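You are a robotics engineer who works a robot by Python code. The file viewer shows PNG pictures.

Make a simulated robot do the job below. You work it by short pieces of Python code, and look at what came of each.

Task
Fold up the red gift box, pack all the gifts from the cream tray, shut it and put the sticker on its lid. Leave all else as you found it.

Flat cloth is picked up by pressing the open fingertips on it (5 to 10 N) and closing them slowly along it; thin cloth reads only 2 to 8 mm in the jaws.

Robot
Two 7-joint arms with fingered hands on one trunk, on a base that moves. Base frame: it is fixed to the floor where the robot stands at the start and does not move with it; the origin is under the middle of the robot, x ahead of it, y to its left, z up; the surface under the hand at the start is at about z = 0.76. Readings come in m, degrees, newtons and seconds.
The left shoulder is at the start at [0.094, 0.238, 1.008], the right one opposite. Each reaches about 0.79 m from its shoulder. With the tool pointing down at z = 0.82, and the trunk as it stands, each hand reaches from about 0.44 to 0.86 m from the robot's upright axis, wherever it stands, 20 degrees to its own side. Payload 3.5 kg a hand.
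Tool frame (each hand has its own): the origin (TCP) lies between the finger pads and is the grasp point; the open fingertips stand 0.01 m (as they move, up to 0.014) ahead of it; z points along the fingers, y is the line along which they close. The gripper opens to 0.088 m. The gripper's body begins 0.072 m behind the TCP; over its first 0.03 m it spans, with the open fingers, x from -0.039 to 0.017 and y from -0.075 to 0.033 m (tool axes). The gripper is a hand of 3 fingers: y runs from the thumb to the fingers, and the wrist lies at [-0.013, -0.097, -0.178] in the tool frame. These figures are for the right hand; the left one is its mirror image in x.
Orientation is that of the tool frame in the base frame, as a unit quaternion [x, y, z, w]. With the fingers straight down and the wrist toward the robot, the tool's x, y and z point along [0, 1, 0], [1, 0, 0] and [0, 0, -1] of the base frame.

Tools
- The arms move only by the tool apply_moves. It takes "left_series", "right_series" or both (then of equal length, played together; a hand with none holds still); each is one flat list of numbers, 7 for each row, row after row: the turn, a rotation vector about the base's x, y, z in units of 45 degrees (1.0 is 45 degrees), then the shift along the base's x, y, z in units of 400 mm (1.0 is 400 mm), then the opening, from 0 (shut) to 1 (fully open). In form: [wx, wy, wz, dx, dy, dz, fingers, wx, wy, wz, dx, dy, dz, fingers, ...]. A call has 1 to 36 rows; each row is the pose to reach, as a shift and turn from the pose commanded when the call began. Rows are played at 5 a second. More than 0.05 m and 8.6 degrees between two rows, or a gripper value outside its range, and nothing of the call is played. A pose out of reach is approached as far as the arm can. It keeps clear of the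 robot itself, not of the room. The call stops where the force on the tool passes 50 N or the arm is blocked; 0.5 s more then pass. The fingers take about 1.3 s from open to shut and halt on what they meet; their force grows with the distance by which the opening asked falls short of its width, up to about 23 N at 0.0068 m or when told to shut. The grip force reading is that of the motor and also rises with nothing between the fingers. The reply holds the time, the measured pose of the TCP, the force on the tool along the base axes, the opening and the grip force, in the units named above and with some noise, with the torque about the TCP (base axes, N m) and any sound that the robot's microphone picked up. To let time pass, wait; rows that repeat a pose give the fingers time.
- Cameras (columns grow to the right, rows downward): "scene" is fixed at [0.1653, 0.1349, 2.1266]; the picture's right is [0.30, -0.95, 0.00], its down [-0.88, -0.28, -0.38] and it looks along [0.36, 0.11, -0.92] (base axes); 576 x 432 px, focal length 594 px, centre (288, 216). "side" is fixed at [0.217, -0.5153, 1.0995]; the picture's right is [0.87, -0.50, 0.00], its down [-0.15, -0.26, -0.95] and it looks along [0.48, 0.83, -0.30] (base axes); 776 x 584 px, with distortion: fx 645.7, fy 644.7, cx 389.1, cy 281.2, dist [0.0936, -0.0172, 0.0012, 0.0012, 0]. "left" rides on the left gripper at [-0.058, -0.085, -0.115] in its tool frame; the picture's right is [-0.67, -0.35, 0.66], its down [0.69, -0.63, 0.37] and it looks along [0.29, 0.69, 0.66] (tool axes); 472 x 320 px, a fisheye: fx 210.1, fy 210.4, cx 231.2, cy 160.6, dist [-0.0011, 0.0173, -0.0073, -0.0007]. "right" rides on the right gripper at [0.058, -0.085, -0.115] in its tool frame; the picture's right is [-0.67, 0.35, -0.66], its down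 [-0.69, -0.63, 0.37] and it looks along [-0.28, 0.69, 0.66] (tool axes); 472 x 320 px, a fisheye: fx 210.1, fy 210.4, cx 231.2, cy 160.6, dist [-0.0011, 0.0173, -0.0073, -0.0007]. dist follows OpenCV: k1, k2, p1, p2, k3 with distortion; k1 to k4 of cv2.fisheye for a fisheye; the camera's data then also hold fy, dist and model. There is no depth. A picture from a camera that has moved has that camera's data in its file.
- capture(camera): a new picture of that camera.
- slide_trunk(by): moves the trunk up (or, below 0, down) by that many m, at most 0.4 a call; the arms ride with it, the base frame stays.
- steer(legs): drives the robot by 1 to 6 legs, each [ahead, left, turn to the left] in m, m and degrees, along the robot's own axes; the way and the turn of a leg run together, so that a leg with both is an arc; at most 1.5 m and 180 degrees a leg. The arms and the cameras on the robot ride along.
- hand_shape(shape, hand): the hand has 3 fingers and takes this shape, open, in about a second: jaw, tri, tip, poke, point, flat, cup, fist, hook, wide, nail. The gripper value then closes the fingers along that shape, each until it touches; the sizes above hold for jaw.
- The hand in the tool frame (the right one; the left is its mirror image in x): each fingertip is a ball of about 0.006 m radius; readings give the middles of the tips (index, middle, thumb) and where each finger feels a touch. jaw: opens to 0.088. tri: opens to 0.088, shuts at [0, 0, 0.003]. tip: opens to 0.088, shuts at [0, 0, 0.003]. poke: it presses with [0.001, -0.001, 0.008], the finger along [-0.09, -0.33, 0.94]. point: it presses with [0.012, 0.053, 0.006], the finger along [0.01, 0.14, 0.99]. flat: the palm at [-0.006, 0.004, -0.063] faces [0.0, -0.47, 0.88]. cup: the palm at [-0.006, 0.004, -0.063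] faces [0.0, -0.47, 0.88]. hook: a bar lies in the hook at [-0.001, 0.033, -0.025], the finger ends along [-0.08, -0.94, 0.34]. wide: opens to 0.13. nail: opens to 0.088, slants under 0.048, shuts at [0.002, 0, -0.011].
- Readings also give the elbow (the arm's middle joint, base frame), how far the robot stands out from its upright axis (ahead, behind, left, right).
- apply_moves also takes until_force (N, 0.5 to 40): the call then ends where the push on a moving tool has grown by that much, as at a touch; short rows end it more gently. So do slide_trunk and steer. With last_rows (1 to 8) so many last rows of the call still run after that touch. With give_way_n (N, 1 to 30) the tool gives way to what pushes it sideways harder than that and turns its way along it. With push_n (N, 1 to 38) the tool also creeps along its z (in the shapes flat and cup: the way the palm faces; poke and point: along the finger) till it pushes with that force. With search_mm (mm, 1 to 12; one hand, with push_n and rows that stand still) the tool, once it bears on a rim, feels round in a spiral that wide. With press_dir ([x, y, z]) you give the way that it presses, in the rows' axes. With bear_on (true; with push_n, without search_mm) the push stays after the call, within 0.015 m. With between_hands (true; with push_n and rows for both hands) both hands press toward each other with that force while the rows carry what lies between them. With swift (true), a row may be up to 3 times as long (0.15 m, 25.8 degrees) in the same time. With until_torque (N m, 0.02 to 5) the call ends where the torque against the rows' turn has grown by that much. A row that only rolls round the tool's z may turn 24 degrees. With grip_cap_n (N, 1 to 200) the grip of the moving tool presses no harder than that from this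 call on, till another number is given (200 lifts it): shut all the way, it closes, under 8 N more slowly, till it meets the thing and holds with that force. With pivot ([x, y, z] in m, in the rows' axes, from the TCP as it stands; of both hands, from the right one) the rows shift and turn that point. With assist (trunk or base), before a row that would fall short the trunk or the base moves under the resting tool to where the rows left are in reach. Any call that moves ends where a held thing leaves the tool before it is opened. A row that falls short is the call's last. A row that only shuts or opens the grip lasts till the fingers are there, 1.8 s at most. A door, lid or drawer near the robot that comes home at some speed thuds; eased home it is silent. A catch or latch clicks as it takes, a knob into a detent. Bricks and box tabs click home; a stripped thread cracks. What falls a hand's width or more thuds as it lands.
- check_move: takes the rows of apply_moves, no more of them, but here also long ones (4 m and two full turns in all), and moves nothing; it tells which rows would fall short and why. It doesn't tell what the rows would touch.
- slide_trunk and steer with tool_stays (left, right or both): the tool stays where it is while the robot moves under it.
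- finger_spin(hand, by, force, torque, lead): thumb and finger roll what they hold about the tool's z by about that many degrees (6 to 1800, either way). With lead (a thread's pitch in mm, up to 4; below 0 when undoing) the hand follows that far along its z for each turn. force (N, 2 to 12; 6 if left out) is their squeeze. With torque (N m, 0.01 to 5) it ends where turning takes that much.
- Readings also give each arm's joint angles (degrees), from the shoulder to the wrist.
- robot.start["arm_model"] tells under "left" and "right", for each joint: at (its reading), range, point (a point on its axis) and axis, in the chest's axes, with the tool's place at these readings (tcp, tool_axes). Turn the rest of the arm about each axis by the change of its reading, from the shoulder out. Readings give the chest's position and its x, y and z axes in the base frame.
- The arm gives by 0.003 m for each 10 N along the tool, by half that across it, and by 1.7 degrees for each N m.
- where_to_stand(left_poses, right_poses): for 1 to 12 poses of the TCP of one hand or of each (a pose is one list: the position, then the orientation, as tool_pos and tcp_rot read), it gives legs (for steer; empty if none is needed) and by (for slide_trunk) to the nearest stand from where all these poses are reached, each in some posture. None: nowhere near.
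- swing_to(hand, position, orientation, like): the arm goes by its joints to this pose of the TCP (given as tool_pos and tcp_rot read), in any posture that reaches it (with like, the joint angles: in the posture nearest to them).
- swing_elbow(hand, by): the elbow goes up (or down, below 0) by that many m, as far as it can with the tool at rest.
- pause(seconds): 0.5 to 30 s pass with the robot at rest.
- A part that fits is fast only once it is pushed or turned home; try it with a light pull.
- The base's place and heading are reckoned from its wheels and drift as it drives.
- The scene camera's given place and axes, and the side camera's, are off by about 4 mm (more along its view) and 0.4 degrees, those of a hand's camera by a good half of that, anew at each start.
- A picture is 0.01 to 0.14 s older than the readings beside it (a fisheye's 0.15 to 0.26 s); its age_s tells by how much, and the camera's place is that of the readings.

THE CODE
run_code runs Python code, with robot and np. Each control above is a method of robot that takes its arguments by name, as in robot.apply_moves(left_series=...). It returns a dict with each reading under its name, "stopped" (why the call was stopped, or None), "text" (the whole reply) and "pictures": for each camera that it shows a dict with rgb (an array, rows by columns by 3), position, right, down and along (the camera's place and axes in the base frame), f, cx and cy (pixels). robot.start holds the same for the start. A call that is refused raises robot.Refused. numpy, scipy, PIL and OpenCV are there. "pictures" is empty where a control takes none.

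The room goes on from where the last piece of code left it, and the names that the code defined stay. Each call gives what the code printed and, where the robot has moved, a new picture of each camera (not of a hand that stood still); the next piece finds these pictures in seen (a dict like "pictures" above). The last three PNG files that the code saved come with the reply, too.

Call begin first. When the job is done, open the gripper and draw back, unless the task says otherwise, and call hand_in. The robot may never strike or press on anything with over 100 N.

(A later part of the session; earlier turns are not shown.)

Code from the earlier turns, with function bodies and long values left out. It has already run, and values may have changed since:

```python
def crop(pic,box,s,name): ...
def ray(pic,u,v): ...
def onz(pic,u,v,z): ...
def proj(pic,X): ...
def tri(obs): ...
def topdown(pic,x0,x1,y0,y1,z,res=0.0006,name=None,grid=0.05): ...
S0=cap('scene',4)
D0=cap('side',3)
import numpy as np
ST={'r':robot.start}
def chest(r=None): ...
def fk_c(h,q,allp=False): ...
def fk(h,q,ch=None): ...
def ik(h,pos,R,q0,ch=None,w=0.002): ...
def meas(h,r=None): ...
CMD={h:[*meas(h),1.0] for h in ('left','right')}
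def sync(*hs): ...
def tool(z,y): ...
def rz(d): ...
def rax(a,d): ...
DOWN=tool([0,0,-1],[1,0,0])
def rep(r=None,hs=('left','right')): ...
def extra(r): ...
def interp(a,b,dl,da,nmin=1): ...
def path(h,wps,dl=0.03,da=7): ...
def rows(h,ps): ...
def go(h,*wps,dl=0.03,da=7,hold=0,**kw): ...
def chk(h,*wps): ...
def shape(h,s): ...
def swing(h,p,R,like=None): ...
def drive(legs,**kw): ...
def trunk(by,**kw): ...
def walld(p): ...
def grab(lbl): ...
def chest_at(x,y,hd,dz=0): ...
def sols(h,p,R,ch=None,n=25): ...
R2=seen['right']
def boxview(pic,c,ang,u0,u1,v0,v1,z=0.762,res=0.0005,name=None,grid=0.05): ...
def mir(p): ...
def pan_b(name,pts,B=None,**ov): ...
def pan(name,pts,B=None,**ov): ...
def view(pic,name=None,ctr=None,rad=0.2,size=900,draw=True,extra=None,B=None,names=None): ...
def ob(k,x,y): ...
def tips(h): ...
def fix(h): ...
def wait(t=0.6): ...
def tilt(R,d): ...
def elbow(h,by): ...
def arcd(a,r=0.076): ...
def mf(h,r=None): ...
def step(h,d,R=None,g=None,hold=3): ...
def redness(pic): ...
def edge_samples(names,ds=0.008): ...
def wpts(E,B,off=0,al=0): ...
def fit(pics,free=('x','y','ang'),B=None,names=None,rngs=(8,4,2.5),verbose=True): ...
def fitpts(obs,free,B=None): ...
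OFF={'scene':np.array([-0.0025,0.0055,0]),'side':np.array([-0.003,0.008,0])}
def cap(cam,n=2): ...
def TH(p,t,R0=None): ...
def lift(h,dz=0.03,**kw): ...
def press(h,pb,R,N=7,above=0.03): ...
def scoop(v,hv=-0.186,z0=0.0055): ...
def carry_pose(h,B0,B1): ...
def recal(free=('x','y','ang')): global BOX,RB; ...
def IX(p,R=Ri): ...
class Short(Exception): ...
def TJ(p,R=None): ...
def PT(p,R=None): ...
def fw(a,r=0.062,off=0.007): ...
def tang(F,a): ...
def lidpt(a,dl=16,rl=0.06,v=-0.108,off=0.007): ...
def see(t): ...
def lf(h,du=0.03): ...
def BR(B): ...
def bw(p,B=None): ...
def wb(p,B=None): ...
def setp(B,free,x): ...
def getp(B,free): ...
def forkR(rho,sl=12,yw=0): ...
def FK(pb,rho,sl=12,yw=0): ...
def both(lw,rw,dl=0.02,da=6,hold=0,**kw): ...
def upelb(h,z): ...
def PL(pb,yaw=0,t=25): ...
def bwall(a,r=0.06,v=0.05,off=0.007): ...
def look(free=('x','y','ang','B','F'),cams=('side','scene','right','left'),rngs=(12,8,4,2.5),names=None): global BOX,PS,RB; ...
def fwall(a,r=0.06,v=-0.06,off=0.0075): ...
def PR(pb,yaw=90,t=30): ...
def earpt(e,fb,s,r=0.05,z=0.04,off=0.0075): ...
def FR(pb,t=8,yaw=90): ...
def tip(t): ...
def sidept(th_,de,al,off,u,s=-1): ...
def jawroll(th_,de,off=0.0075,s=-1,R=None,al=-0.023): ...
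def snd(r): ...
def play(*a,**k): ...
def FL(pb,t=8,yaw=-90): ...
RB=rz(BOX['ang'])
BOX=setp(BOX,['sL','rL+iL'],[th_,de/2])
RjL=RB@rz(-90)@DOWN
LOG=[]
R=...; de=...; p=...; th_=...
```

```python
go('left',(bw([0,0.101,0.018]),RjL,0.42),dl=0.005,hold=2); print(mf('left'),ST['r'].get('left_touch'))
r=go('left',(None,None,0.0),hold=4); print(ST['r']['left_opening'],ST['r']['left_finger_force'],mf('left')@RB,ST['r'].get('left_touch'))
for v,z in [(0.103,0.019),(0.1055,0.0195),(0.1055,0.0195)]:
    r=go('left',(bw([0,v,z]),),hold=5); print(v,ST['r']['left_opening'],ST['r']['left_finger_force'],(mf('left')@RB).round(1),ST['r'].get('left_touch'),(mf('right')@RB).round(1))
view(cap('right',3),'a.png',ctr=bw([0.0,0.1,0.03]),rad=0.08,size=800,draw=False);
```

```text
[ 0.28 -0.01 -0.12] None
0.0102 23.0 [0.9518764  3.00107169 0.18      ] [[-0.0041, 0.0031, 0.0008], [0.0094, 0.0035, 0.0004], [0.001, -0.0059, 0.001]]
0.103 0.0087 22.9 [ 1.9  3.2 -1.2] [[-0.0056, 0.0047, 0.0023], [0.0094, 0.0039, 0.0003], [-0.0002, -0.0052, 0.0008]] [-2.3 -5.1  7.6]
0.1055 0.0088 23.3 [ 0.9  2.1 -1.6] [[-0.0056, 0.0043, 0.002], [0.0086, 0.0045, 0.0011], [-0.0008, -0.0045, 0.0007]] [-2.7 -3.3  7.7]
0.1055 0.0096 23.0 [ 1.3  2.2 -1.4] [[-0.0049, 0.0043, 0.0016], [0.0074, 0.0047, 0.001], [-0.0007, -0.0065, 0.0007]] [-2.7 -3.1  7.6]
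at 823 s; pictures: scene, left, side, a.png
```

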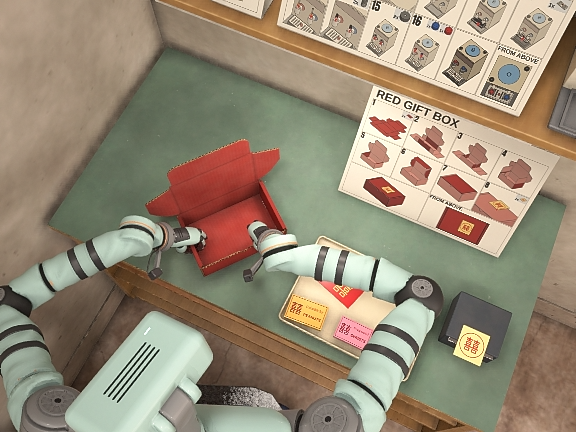

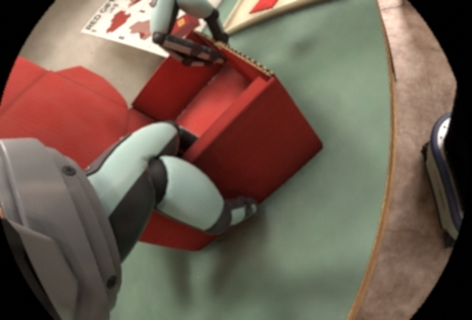

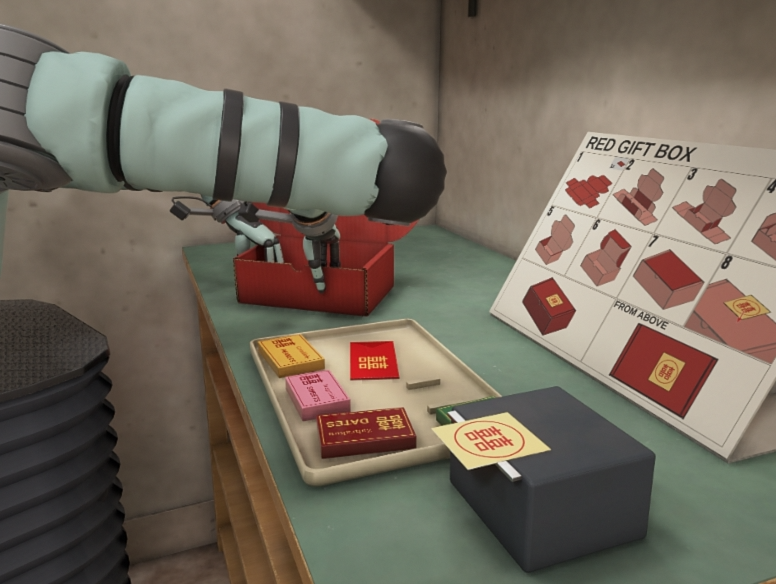

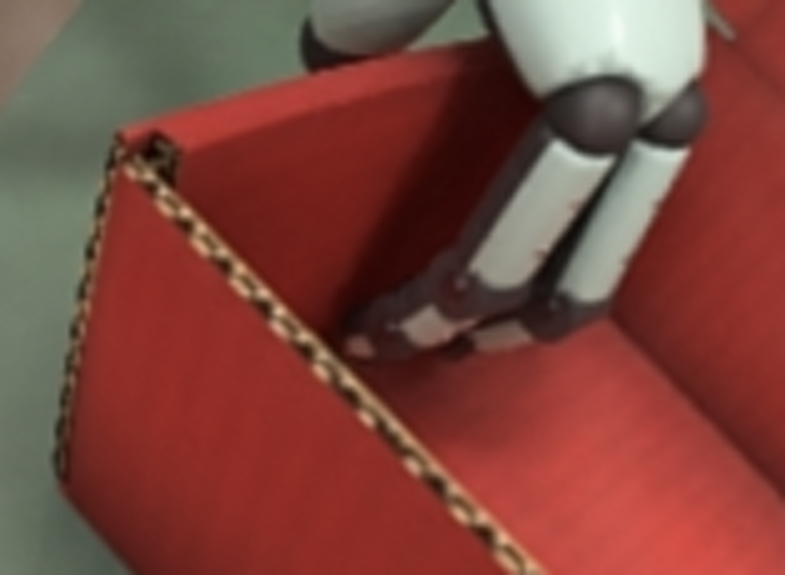

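```python
import inspect
rep(hs=['left','right'])
print(CMD)
print(BOX)
```

```text
L [0.544, 0.4996, 0.7786] F [0.2, 2.5, -1.3] op 0.0096 g 23.0 elb [0.26, 0.76, 0.96] q [62, 52, -54, 105, 86, -64, 17]
R [0.594, 0.3484, 0.8033] F [0.7, -4.3, 8.2] op 0.0001 g 23.2 elb [0.51, -0.01, 1.02] q [79, 53, -72, 112, 66, -71, 78]
  | left_mean force: [-0.62, 2.5, -1.35]
  | left_touch: [[-0.0049, 0.0043, 0.0016], [0.0074, 0.0047, 0.001], [-0.0007, -0.0065, 0.0007]]
  | right_mean force: [0.25, -4.08, 7.57]
  | right_still pressing with: 8
  | right_touch: [[0.0052, -0.0022, 0.0024], [-0.0089, -0.0025, 0.0025], [-0.0008, -0.005, 0.0016]]
  | left joints allow a turn about the tool's z of: [250.0, -100.0]
{'left': [array([0.54412989, 0.49972816, 0.7805    ]), array([[ 7.14385571e-01,  6.99752282e-01, -5.69169761e-19],
       [ 6.99752282e-01, -7.14385571e-01, -5.48283633e-20],
       [ 4.44972937e-19,  3.59109247e-19, -1.00000000e+00]]), np.float64(0.0)], 'right': [array([0.5948, 0.3503, 0.8047]), array([[-0.68622229,  0.72739115, -0.00104448],
       [ 0.72738714,  0.68622229,  0.0026292 ],
       [ 0.0026292 ,  0.00104448, -0.999996  ]]), 0.0]}
{'c': array([0.61795375, 0.42436048, 0.761     ]), 'ang': np.float64(44.40713290399952), 'a': {'base': 0.0, 'F': 88, 'B': np.float64(85.54849292425457), 'lid': 0, 'tuck': 0, 'eFL': 93, 'eBL': 93, 'sL': 88, 'rL': 13.0, 'iL': 13.0, 'dL': 0.0, 'eFR': 90, 'eBR': 90, 'sR': 90, 'rR': 90, 'iR': 90, 'dR': 0}}
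at 823 s; pictures: none, as the robot has not moved
```

```python
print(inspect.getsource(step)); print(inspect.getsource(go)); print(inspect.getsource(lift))
p,R,g=CMD['left']
for g in [0.16,0.24,0.4]:
    r=go('left',(p,R,g),hold=3)
    rep(hs=['left'])
BOX=setp(BOX,['sL','rL+iL','eFL','eBL'],[90,90,90,90])
print(BOX)
```

```text
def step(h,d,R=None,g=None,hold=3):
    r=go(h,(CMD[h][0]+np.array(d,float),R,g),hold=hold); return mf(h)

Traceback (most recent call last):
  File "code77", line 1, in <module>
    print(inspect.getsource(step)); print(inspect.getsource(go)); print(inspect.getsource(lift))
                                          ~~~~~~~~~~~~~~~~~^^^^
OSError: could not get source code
at 823 s; pictures: none, as the robot has not moved
```

```python
p,R,g=CMD['left']
for g in [0.16,0.24,0.4]:
    r=go('left',(p,R,g),hold=3)
    rep(hs=['left'])
BOX=setp(BOX,['sL','rL+iL','eFL','eBL'],[90,90,90,90])
print(BOX)
```

```text
NOTE: heard: click, click
L [0.5444, 0.4976, 0.7791] F [-0.2, 0.1, 0.0] op 0.0158 g 0.2 elb [0.26, 0.76, 0.96] q [62, 52, -54, 105, 86, -64, 17]
  | left_mean force: [0.0, 0.91, -1.05]
  | left_touch: [-, [0.008, 0.0038, 0.0004], [-0.0006, -0.0061, 0.0015]]
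  | right_mean force: [1.54, -1.99, 7.82]
  | right_still pressing with: 8
  | right_touch: [[0.0047, -0.0028, 0.0033], [-0.0091, -0.0018, 0.003], [0.0002, -0.0046, 0.0026]]
  | left joints allow a turn about the tool's z of: [250.0, -100.0]
  | heard: click, click
L [0.5443, 0.4976, 0.7792] F [0.3, 0.2, 0.3] op 0.0205 g 0.0 elb [0.26, 0.76, 0.96] q [62, 52, -54, 105, 86, -64, 17]
  | left_mean force: [-0.21, 0.11, 0.0]
  | right_mean force: [2.28, -0.93, 7.56]
  | right_still pressing with: 8
  | right_touch: [[0.0045, -0.0016, 0.0023], [-0.0089, -0.0016, 0.003], [0.0002, -0.0052, 0.0025]]
  | left joints allow a turn about the tool's z of: [250.0, -100.0]
L [0.5443, 0.4975, 0.7792] F [-0.2, -0.4, 0.6] op 0.0352 g 0.0 elb [0.26, 0.76, 0.96] q [62, 52, -54, 105, 86, -64, 17]
  | left_mean force: [0.02, 0.04, -0.11]
  | right_mean force: [2.15, -1.11, 7.3]
  | right_still pressing with: 8
  | right_touch: [[0.0052, -0.0022, 0.0025], [-0.0092, -0.002, 0.003], [-0.0009, -0.0048, 0.0017]]
  | left joints allow a turn about the tool's z of: [250.0, -100.0]
{'c': array([0.61795375, 0.42436048, 0.761     ]), 'ang': np.float64(44.40713290399952), 'a': {'base': 0.0, 'F': 88, 'B': np.float64(85.54849292425457), 'lid': 0, 'tuck': 0, 'eFL': 90, 'eBL': 90, 'sL': 90, 'rL': 90, 'iL': 90, 'dL': 0.0, 'eFR': 90, 'eBR': 90, 'sR': 90, 'rR': 90, 'iR': 90, 'dR': 0}}
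at 827 s; pictures: scene, left, side
```

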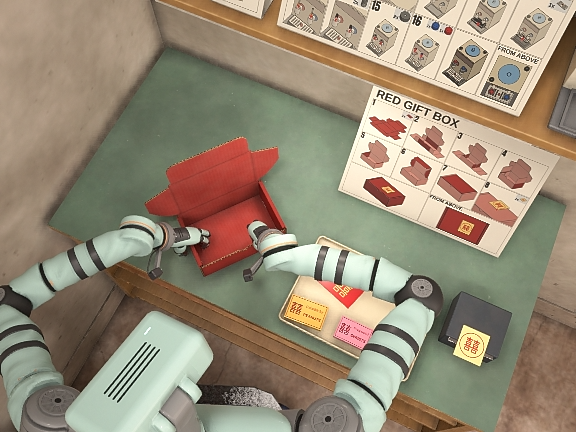

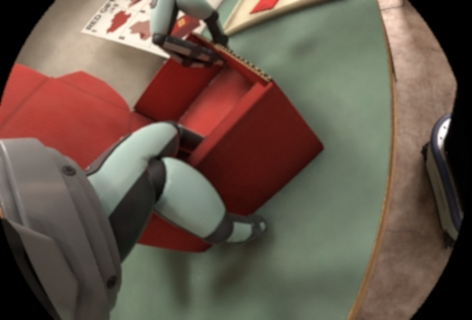

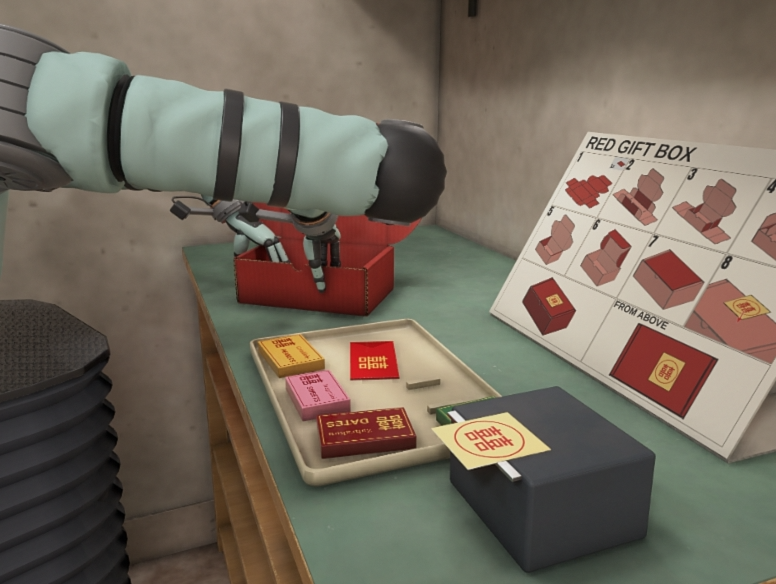

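```python
p,R,g=CMD['left']
r=go('left',(p+np.array([0,0,0.04]),R,0.4),(p+np.array([0,0,0.11]),R,0.4),dl=0.02,hold=1)
rep(hs=['left'])
sync('right') if False else None
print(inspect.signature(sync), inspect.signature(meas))
```

```text
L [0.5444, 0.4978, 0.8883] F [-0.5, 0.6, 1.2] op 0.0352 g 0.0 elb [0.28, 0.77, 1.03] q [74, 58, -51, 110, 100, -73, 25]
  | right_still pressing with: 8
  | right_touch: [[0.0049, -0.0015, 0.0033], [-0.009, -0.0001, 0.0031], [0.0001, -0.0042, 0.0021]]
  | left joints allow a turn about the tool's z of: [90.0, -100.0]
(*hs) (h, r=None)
at 829 s; pictures: scene, left, side
```

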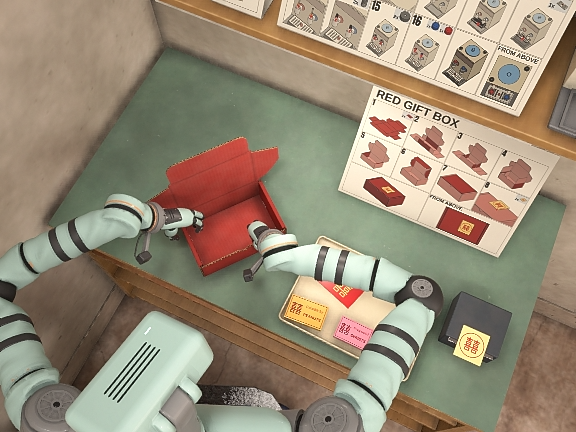

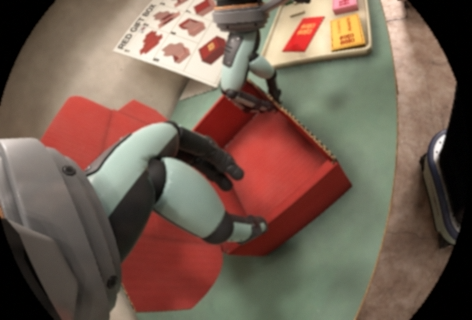

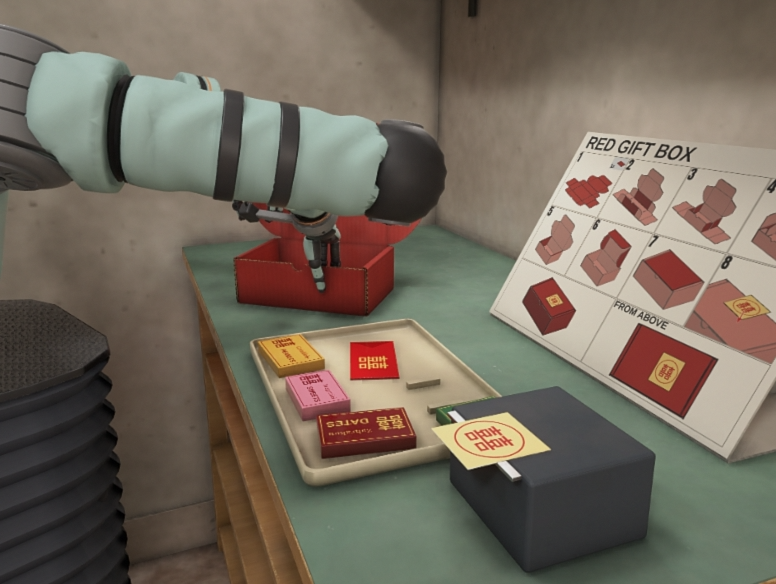

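```python
sync('right')
p,R,g=CMD['right']
print(p,g)
r=go('right',(p+np.array([0,0,0.002]),R,0.35),hold=4)
rep(hs=['right'])
r=go('right',(p+np.array([0,0,0.04]),R,0.35),(p+np.array([0,0,0.11]),R,0.35),dl=0.02,hold=1)
rep(hs=['right'])
look(('x','y','ang','B','F'))
print(BOX)
```

```text
[0.5944 0.3495 0.8036] 0.0
R [0.5936, 0.3503, 0.802] F [-0.7, 0.1, -0.2] op 0.0315 g 0.1 elb [0.51, -0.01, 1.02] q [79, 53, -73, 113, 66, -71, 78]
  | left_mean force: [-0.01, -0.05, -0.11]
  | right_mean force: [0.27, 0.0, 1.14]
  | right joints allow a turn about the tool's z of: [70.0, -160.0]
R [0.5946, 0.3513, 0.9102] F [-0.7, -0.1, 0.1] op 0.0318 g 0.0 elb [0.51, -0.01, 1.09] q [91, 58, -68, 116, 84, -79, 78]
  | right joints allow a turn about the tool's z of: [110.0, -120.0]
fit {'x': 616.0, 'y': 423.6, 'ang': 43.2, 'B': 86.2, 'F': 88.2} n [178, 191, 142, 158] med 0.59
{'c': array([0.61595288, 0.4235894 , 0.761     ]), 'ang': np.float64(43.17112192737807), 'a': {'base': 0.0, 'F': np.float64(88.15800189255584), 'B': np.float64(86.16724491098141), 'lid': 0, 'tuck': 0, 'eFL': 90, 'eBL': 90, 'sL': 90, 'rL': 90, 'iL': 90, 'dL': 0.0, 'eFR': 90, 'eBR': 90, 'sR': 90, 'rR': 90, 'iR': 90, 'dR': 0}}
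at 832 s; pictures: scene, right, side
```

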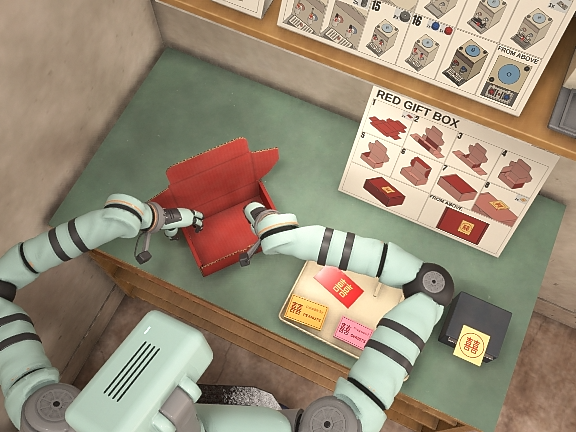

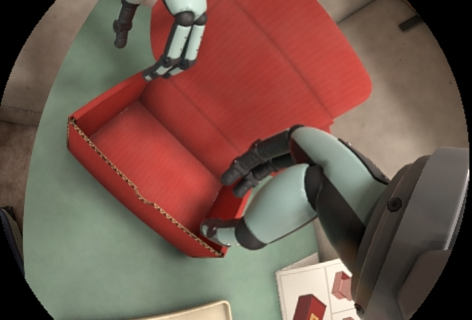

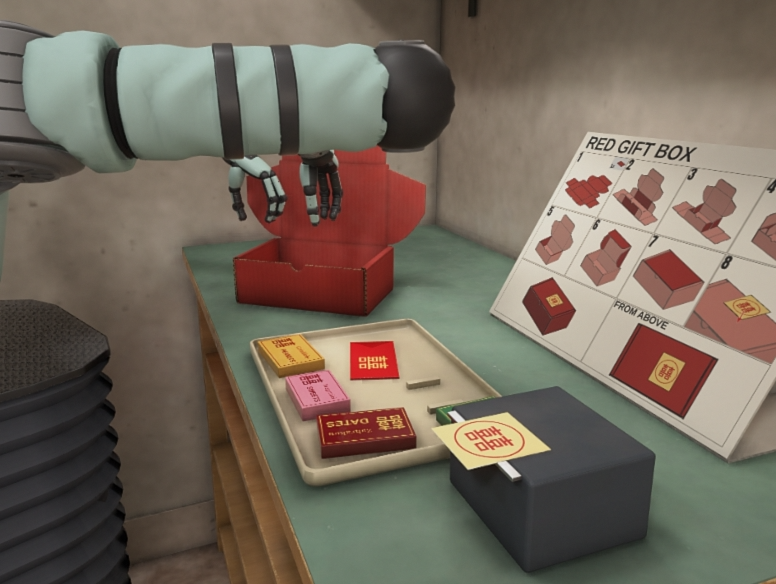

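```python
print(PS.keys())
from PIL import Image
d=cap('side',6); s=cap('scene',6)
crop(d,(480,120,776,470),3.5,'/tmp/a.png')
crop(s,(330,75,570,265),5,'/tmp/b.png')
crop(s,(140,125,300,285),6,'/tmp/c.png')
```

```text
dict_keys(['side', 'scene', 'right', 'left'])
at 832 s; pictures: a.png, b.png, c.png
```

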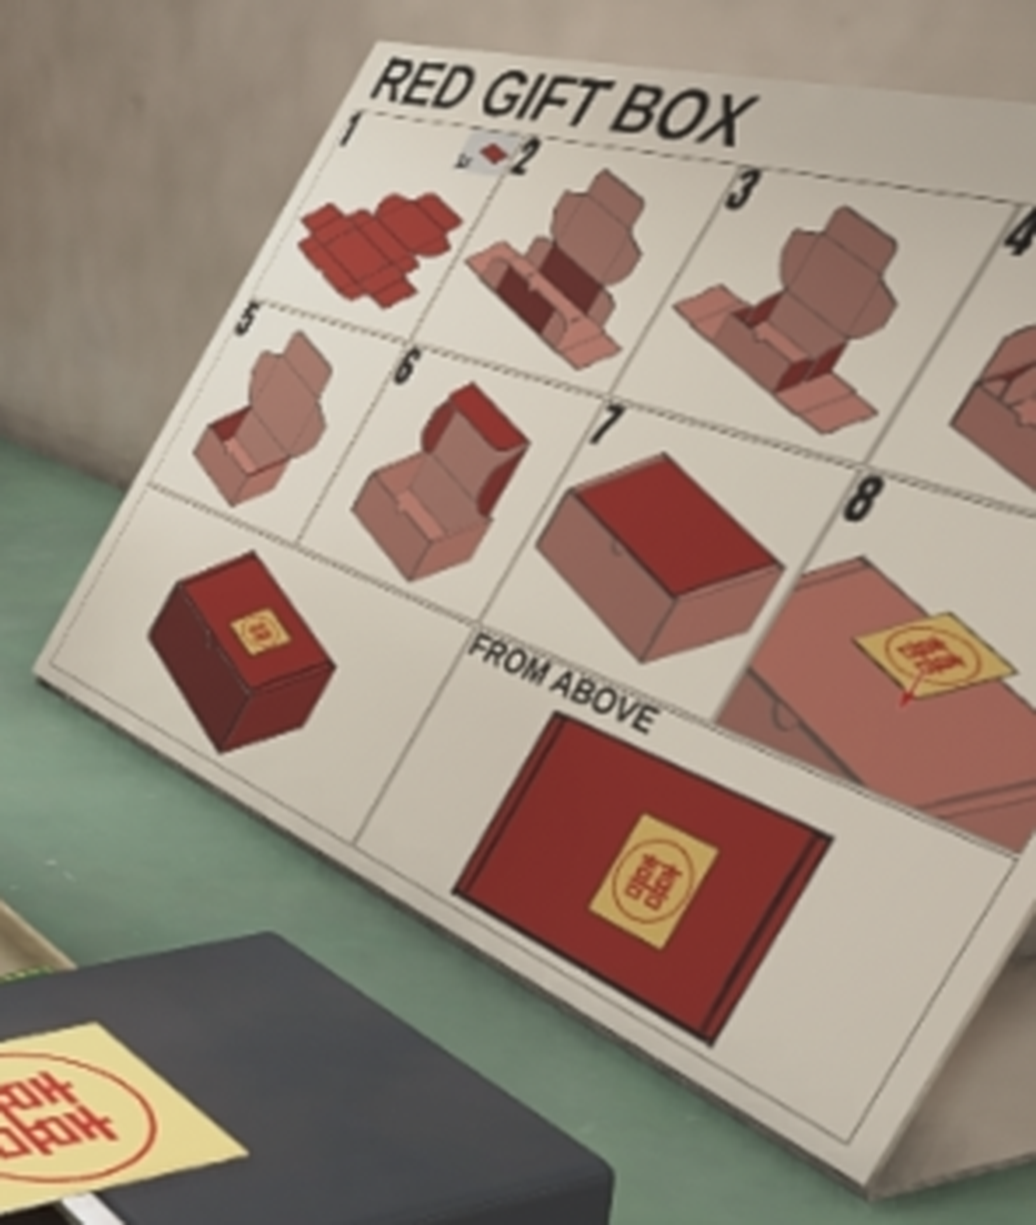

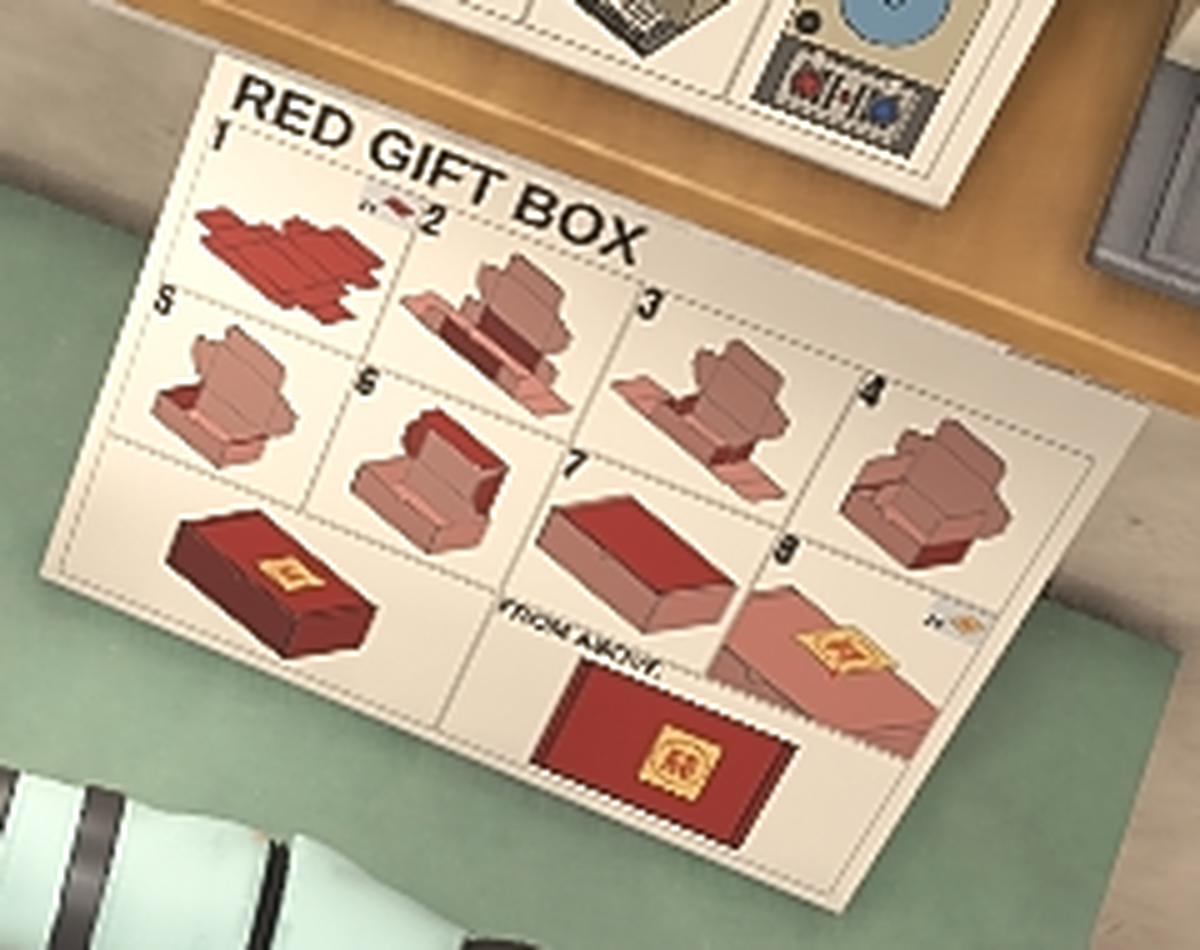

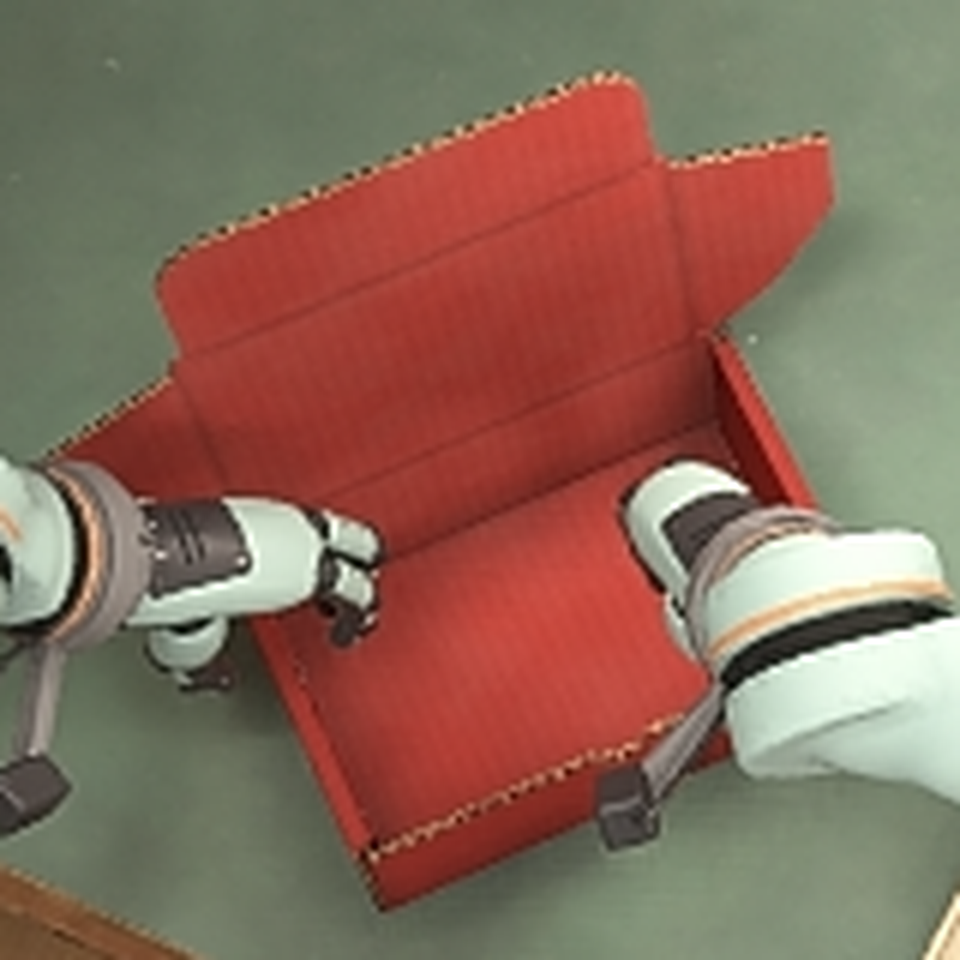

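```python
print(OFF)
print(S0.keys(), S0['position'], s['position'])
crop(S0,(270,225,530,400),4.5,'/tmp/a.png')
crop(D0,(240,300,560,500),4,'/tmp/b.png')
Image.fromarray(R2['rgb']).resize((1416,960),Image.LANCZOS).save('/tmp/c.png')
```

```text
{'scene': array([-0.0015,  0.0035,  0.    ]), 'side': array([-0.002,  0.005,  0.   ])}
dict_keys(['position', 'right', 'down', 'along', 'f', 'cx', 'cy', 'age_s', 'rgb']) [0.1653 0.1349 2.1266] [0.1638 0.1384 2.1266]
at 832 s; pictures: a.png, b.png, c.png
```

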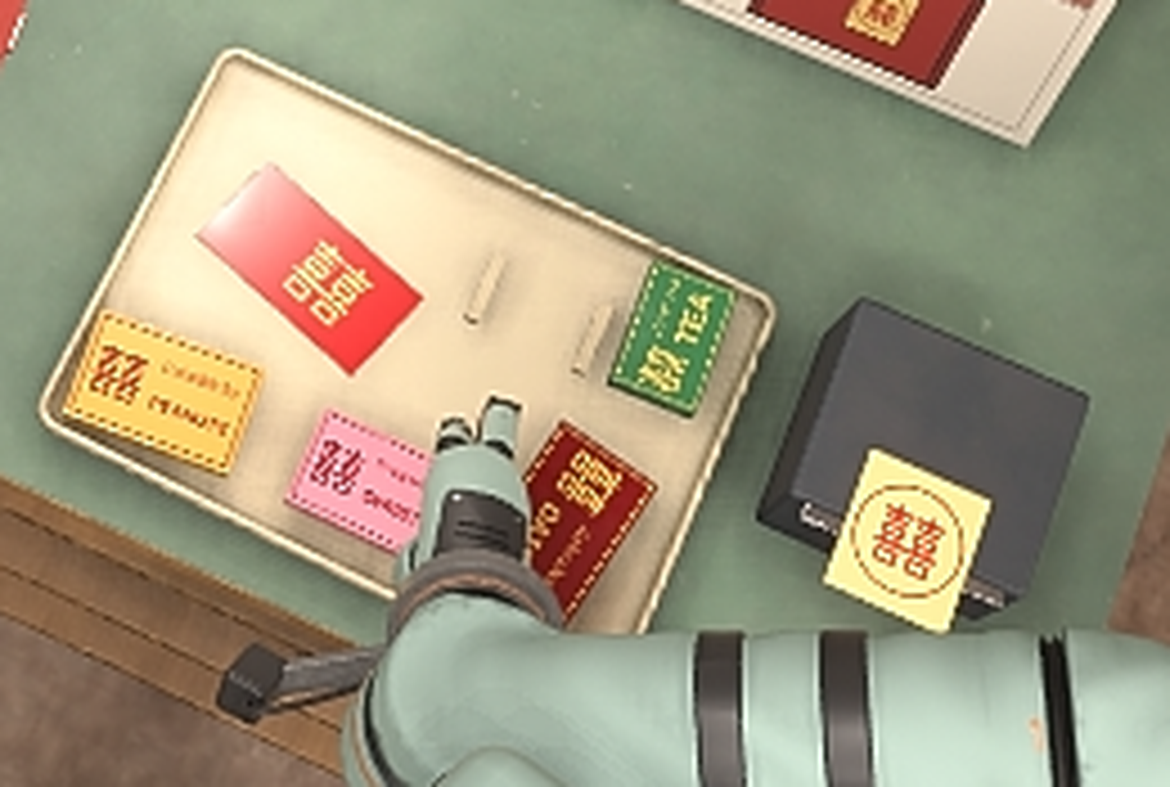

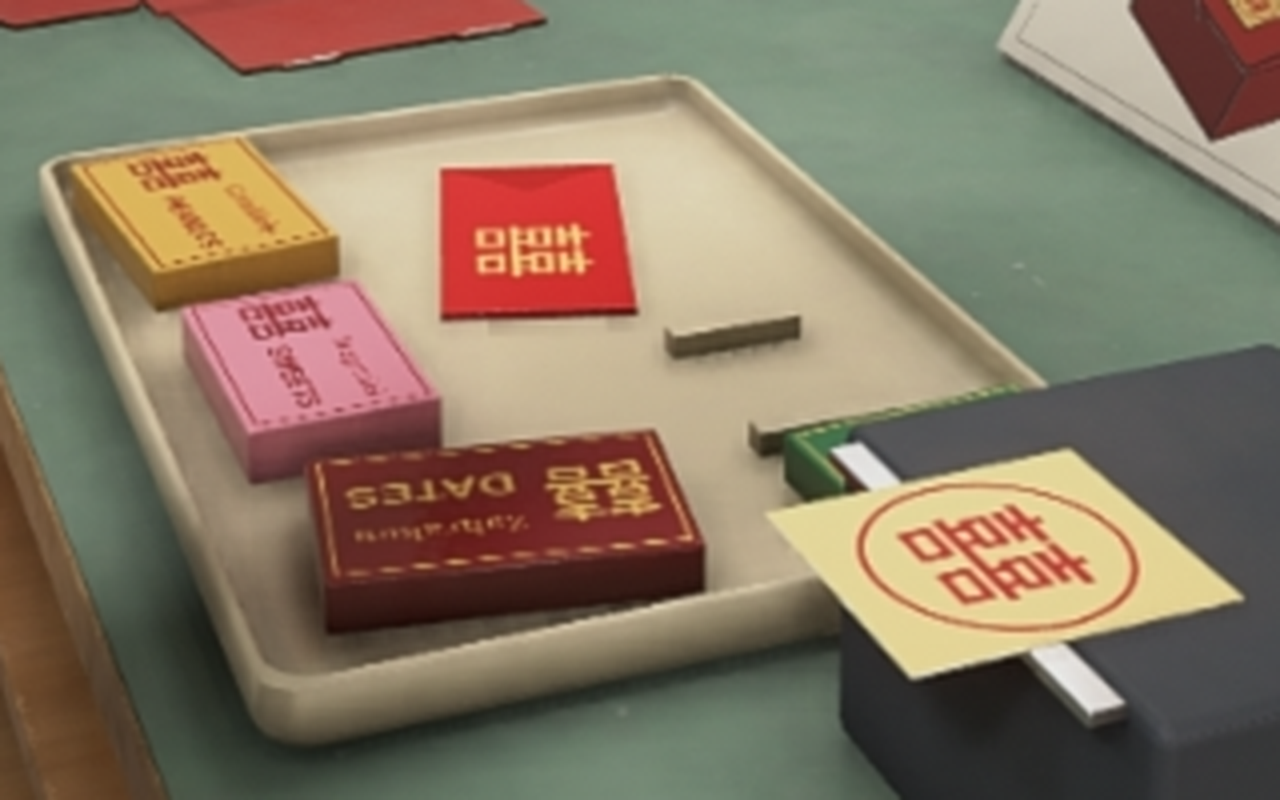

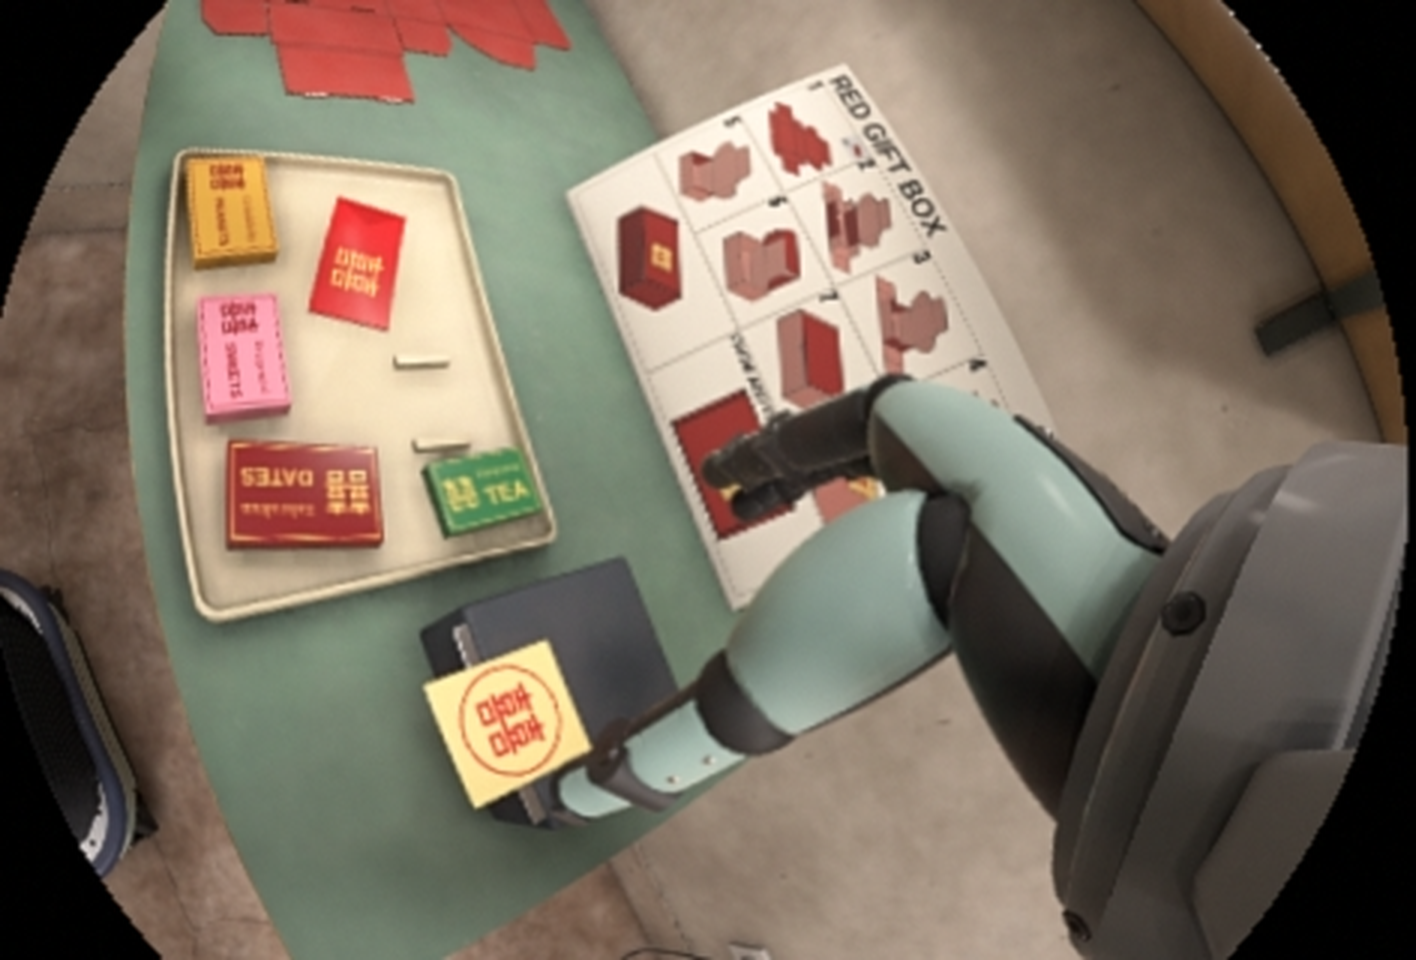

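```python
r=drive([[-0.10,0,0]])
rep()
print({k:v for k,v in r.items() if k not in('pictures','text')}.keys())
print(r['text'][:1500])
```

```text
[-0.0302, 0.2507, 14.8] [0.586, 0.264, 0.492, 0.458] None
L [0.4517, 0.4717, 0.8881] F [0.5, 0.2, -0.8] op 0.0352 g 0.0 elb [0.18, 0.75, 1.03] q [74, 58, -51, 110, 100, -73, 25]
R [0.5017, 0.3235, 0.9088] F [1.0, 0.5, 0.0] op 0.0318 g 0.0 elb [0.42, -0.04, 1.09] q [91, 58, -68, 116, 84, -79, 78]
dict_keys(['stopped', 't', 'left_tool_pos', 'left_tcp_rot', 'left_wrist_force', 'left_moment', 'left_opening', 'left_finger_force', 'left_shape', 'left_fingertips', 'left_joint angles', 'left_elbow', 'right_tool_pos', 'right_tcp_rot', 'right_wrist_force', 'right_moment', 'right_opening', 'right_finger_force', 'right_shape', 'right_fingertips', 'right_joint angles', 'right_elbow', 'trunk travel left (down, up)', 'robot x, y, heading', 'stands out', 'chest position', 'chest axes'])
t: 833.4
left_tool_pos: [0.4517, 0.4717, 0.8881]
left_tcp_rot: [0.926, 0.377, 0.002, 0.003]
left_wrist_force: [0.5, 0.2, -0.8]
left_moment: [-0.03, -0.02, -0.03]
left_opening: 0.0352
left_finger_force: 0.0
left_shape: jaw
left_fingertips: [[-0.0054, 0.023, 0.0031], [0.0089, 0.0235, 0.0036], [0.0, -0.0239, 0.003]]
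left_joint angles: [74.2, 58.2, -51.0, 110.1, 100.1, -73.1, 24.7]
left_elbow: [0.1835, 0.7465, 1.0273]
right_tool_pos: [0.5017, 0.3235, 0.9088]
right_tcp_rot: [0.399, 0.917, 0.0, -0.003]
right_wrist_force: [1.0, 0.5, 0.0]
right_moment: [-0.03, 0.0, 0.02]
right_opening: 0.0318
right_finger_force: 0.0
right_shape: jaw
right_fingertips: [[0.0047, 0.0214, 0.003], [-0.0099, 0.0216, 0.0031], [0.0008, -0.0225, 0.0019]]
right_joint angles: [91.1, 58.0, -68.1, 115.7, 84.4, -79.1, 77.8]
right_elbow: [0.4192, -0.0387, 1.0882]
trunk travel left (down, up): [-0.156, 0.299]
robot x, y, heading: [-0.0302, 0.2507, 14.8]
stands out: [0.586, 0.264, 0.492, 0.458]
chest position: [0.0137, 0.2645, 1.0737]
chest axes: [[0.9386, 0.2502, -0.2375], [-0.2577, 0.9662, -0.0002], [0.2294, 0.0614, 0.9714]]
at 833 s; pictures: scene, right, left, side
```

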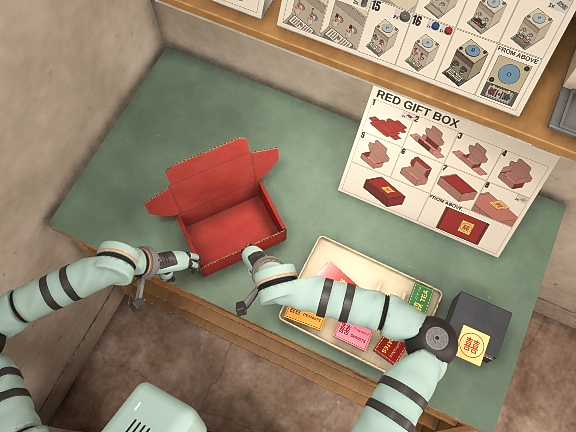

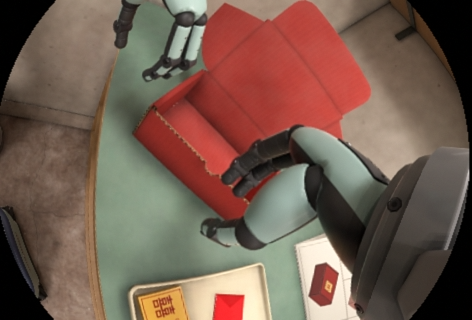

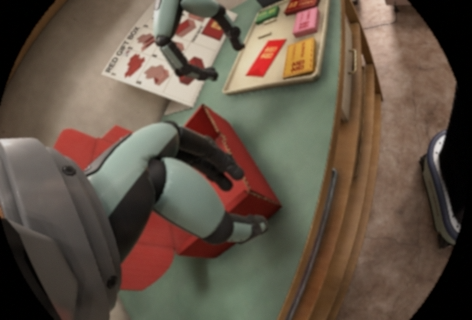

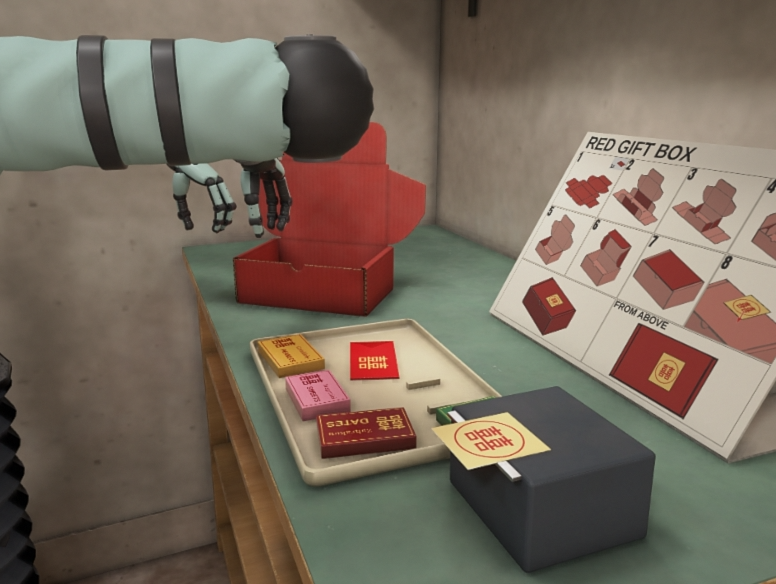

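```python
sync('left','right')
print(OFF)
recal()
print(OFF, BOX['c'],BOX['ang'])
Rd=lambda yaw: rz(yaw)@DOWN
print(DOWN)
print(chk('right',(np.array([0.52,0.13,0.88]),Rd(30),1.0)))
print(chk('right',(np.array([0.52,0.13,0.88]),Rd(30),1.0),(np.array([0.52,0.0,0.88]),Rd(30),1.0)))
```

```text
{'scene': array([-0.0015,  0.0035,  0.    ]), 'side': array([-0.002,  0.005,  0.   ])}
scene fit {'x': 616.8, 'y': 421.5, 'ang': 43.3} n [257] med 0.76
side fit {'x': 615.9, 'y': 421.6, 'ang': 42.3} n [185] med 0.36
left fit {'x': 615.0, 'y': 424.4, 'ang': 43.7} n [158] med 0.36
right fit {'x': 615.8, 'y': 423.7, 'ang': 43.2} n [128] med 0.15
{'scene': array([-0.0015,  0.0035,  0.    ]), 'side': array([-0.002,  0.005,  0.   ])} [0.61595288 0.4235894  0.761     ] 43.17112192737807
[[-0.  1.  0.]
 [ 1.  0.  0.]
 [ 0.  0. -1.]]
every row is in reach
right fingertips at the last pose, as now bent (base frame): [[0.536, 0.146, 0.878], [0.543, 0.133, 0.878], [0.5, 0.119, 0.879]]
every row is in reach
right fingertips at the last pose, as now bent (base frame): [[0.536, 0.016, 0.878], [0.543, 0.003, 0.878], [0.5, -0.011, 0.879]]
at 833 s; pictures: scene, side
```

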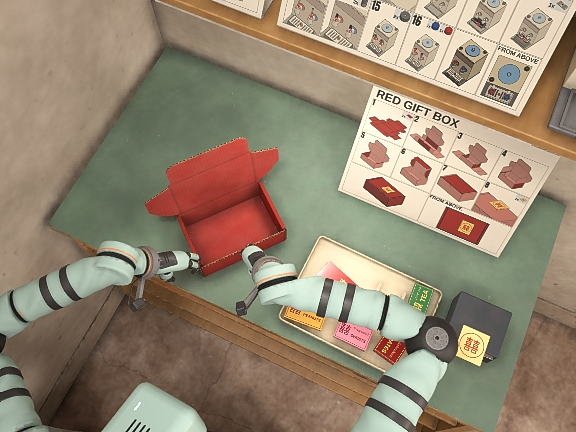

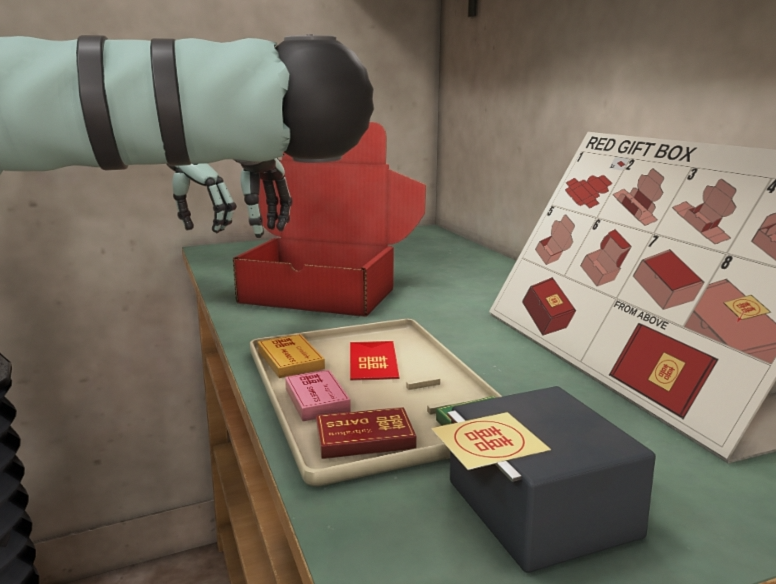

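```python
go('right',(np.array([0.52,0.16,0.88]),Rd(30),1.0),hold=2); rep(hs=['right'])
G1=cap('right',4)
go('right',(np.array([0.56,0.06,0.87]),Rd(30),1.0),hold=2); rep(hs=['right'])
G2=cap('right',4)
Image.fromarray(G1['rgb']).resize((1416,960),Image.LANCZOS).save('/tmp/a.png')
Image.fromarray(G2['rgb']).resize((1416,960),Image.LANCZOS).save('/tmp/b.png')
```

```text
R [0.5187, 0.1634, 0.8789] F [0.2, 0.7, 0.7] op 0.0876 g 0.0 elb [0.34, -0.17, 1.1] q [76, 85, -65, 128, 78, -68, 76]
  | left_mean force: [-0.14, 0.02, 0.17]
  | right_mean force: [-0.14, 0.12, 0.23]
  | right joints allow a turn about the tool's z of: [70.0, -120.0]
R [0.5593, 0.0597, 0.8702] F [-0.4, -1.6, -0.5] op 0.0876 g 0.2 elb [0.29, -0.21, 1.13] q [68, 98, -64, 118, 86, -48, 47]
  | left_mean force: [-0.46, -0.24, -0.36]
  | right_mean force: [0.07, -0.42, 0.05]
  | right joints allow a turn about the tool's z of: [80.0, -100.0]
at 837 s; pictures: scene, right, side, a.png, b.png
```

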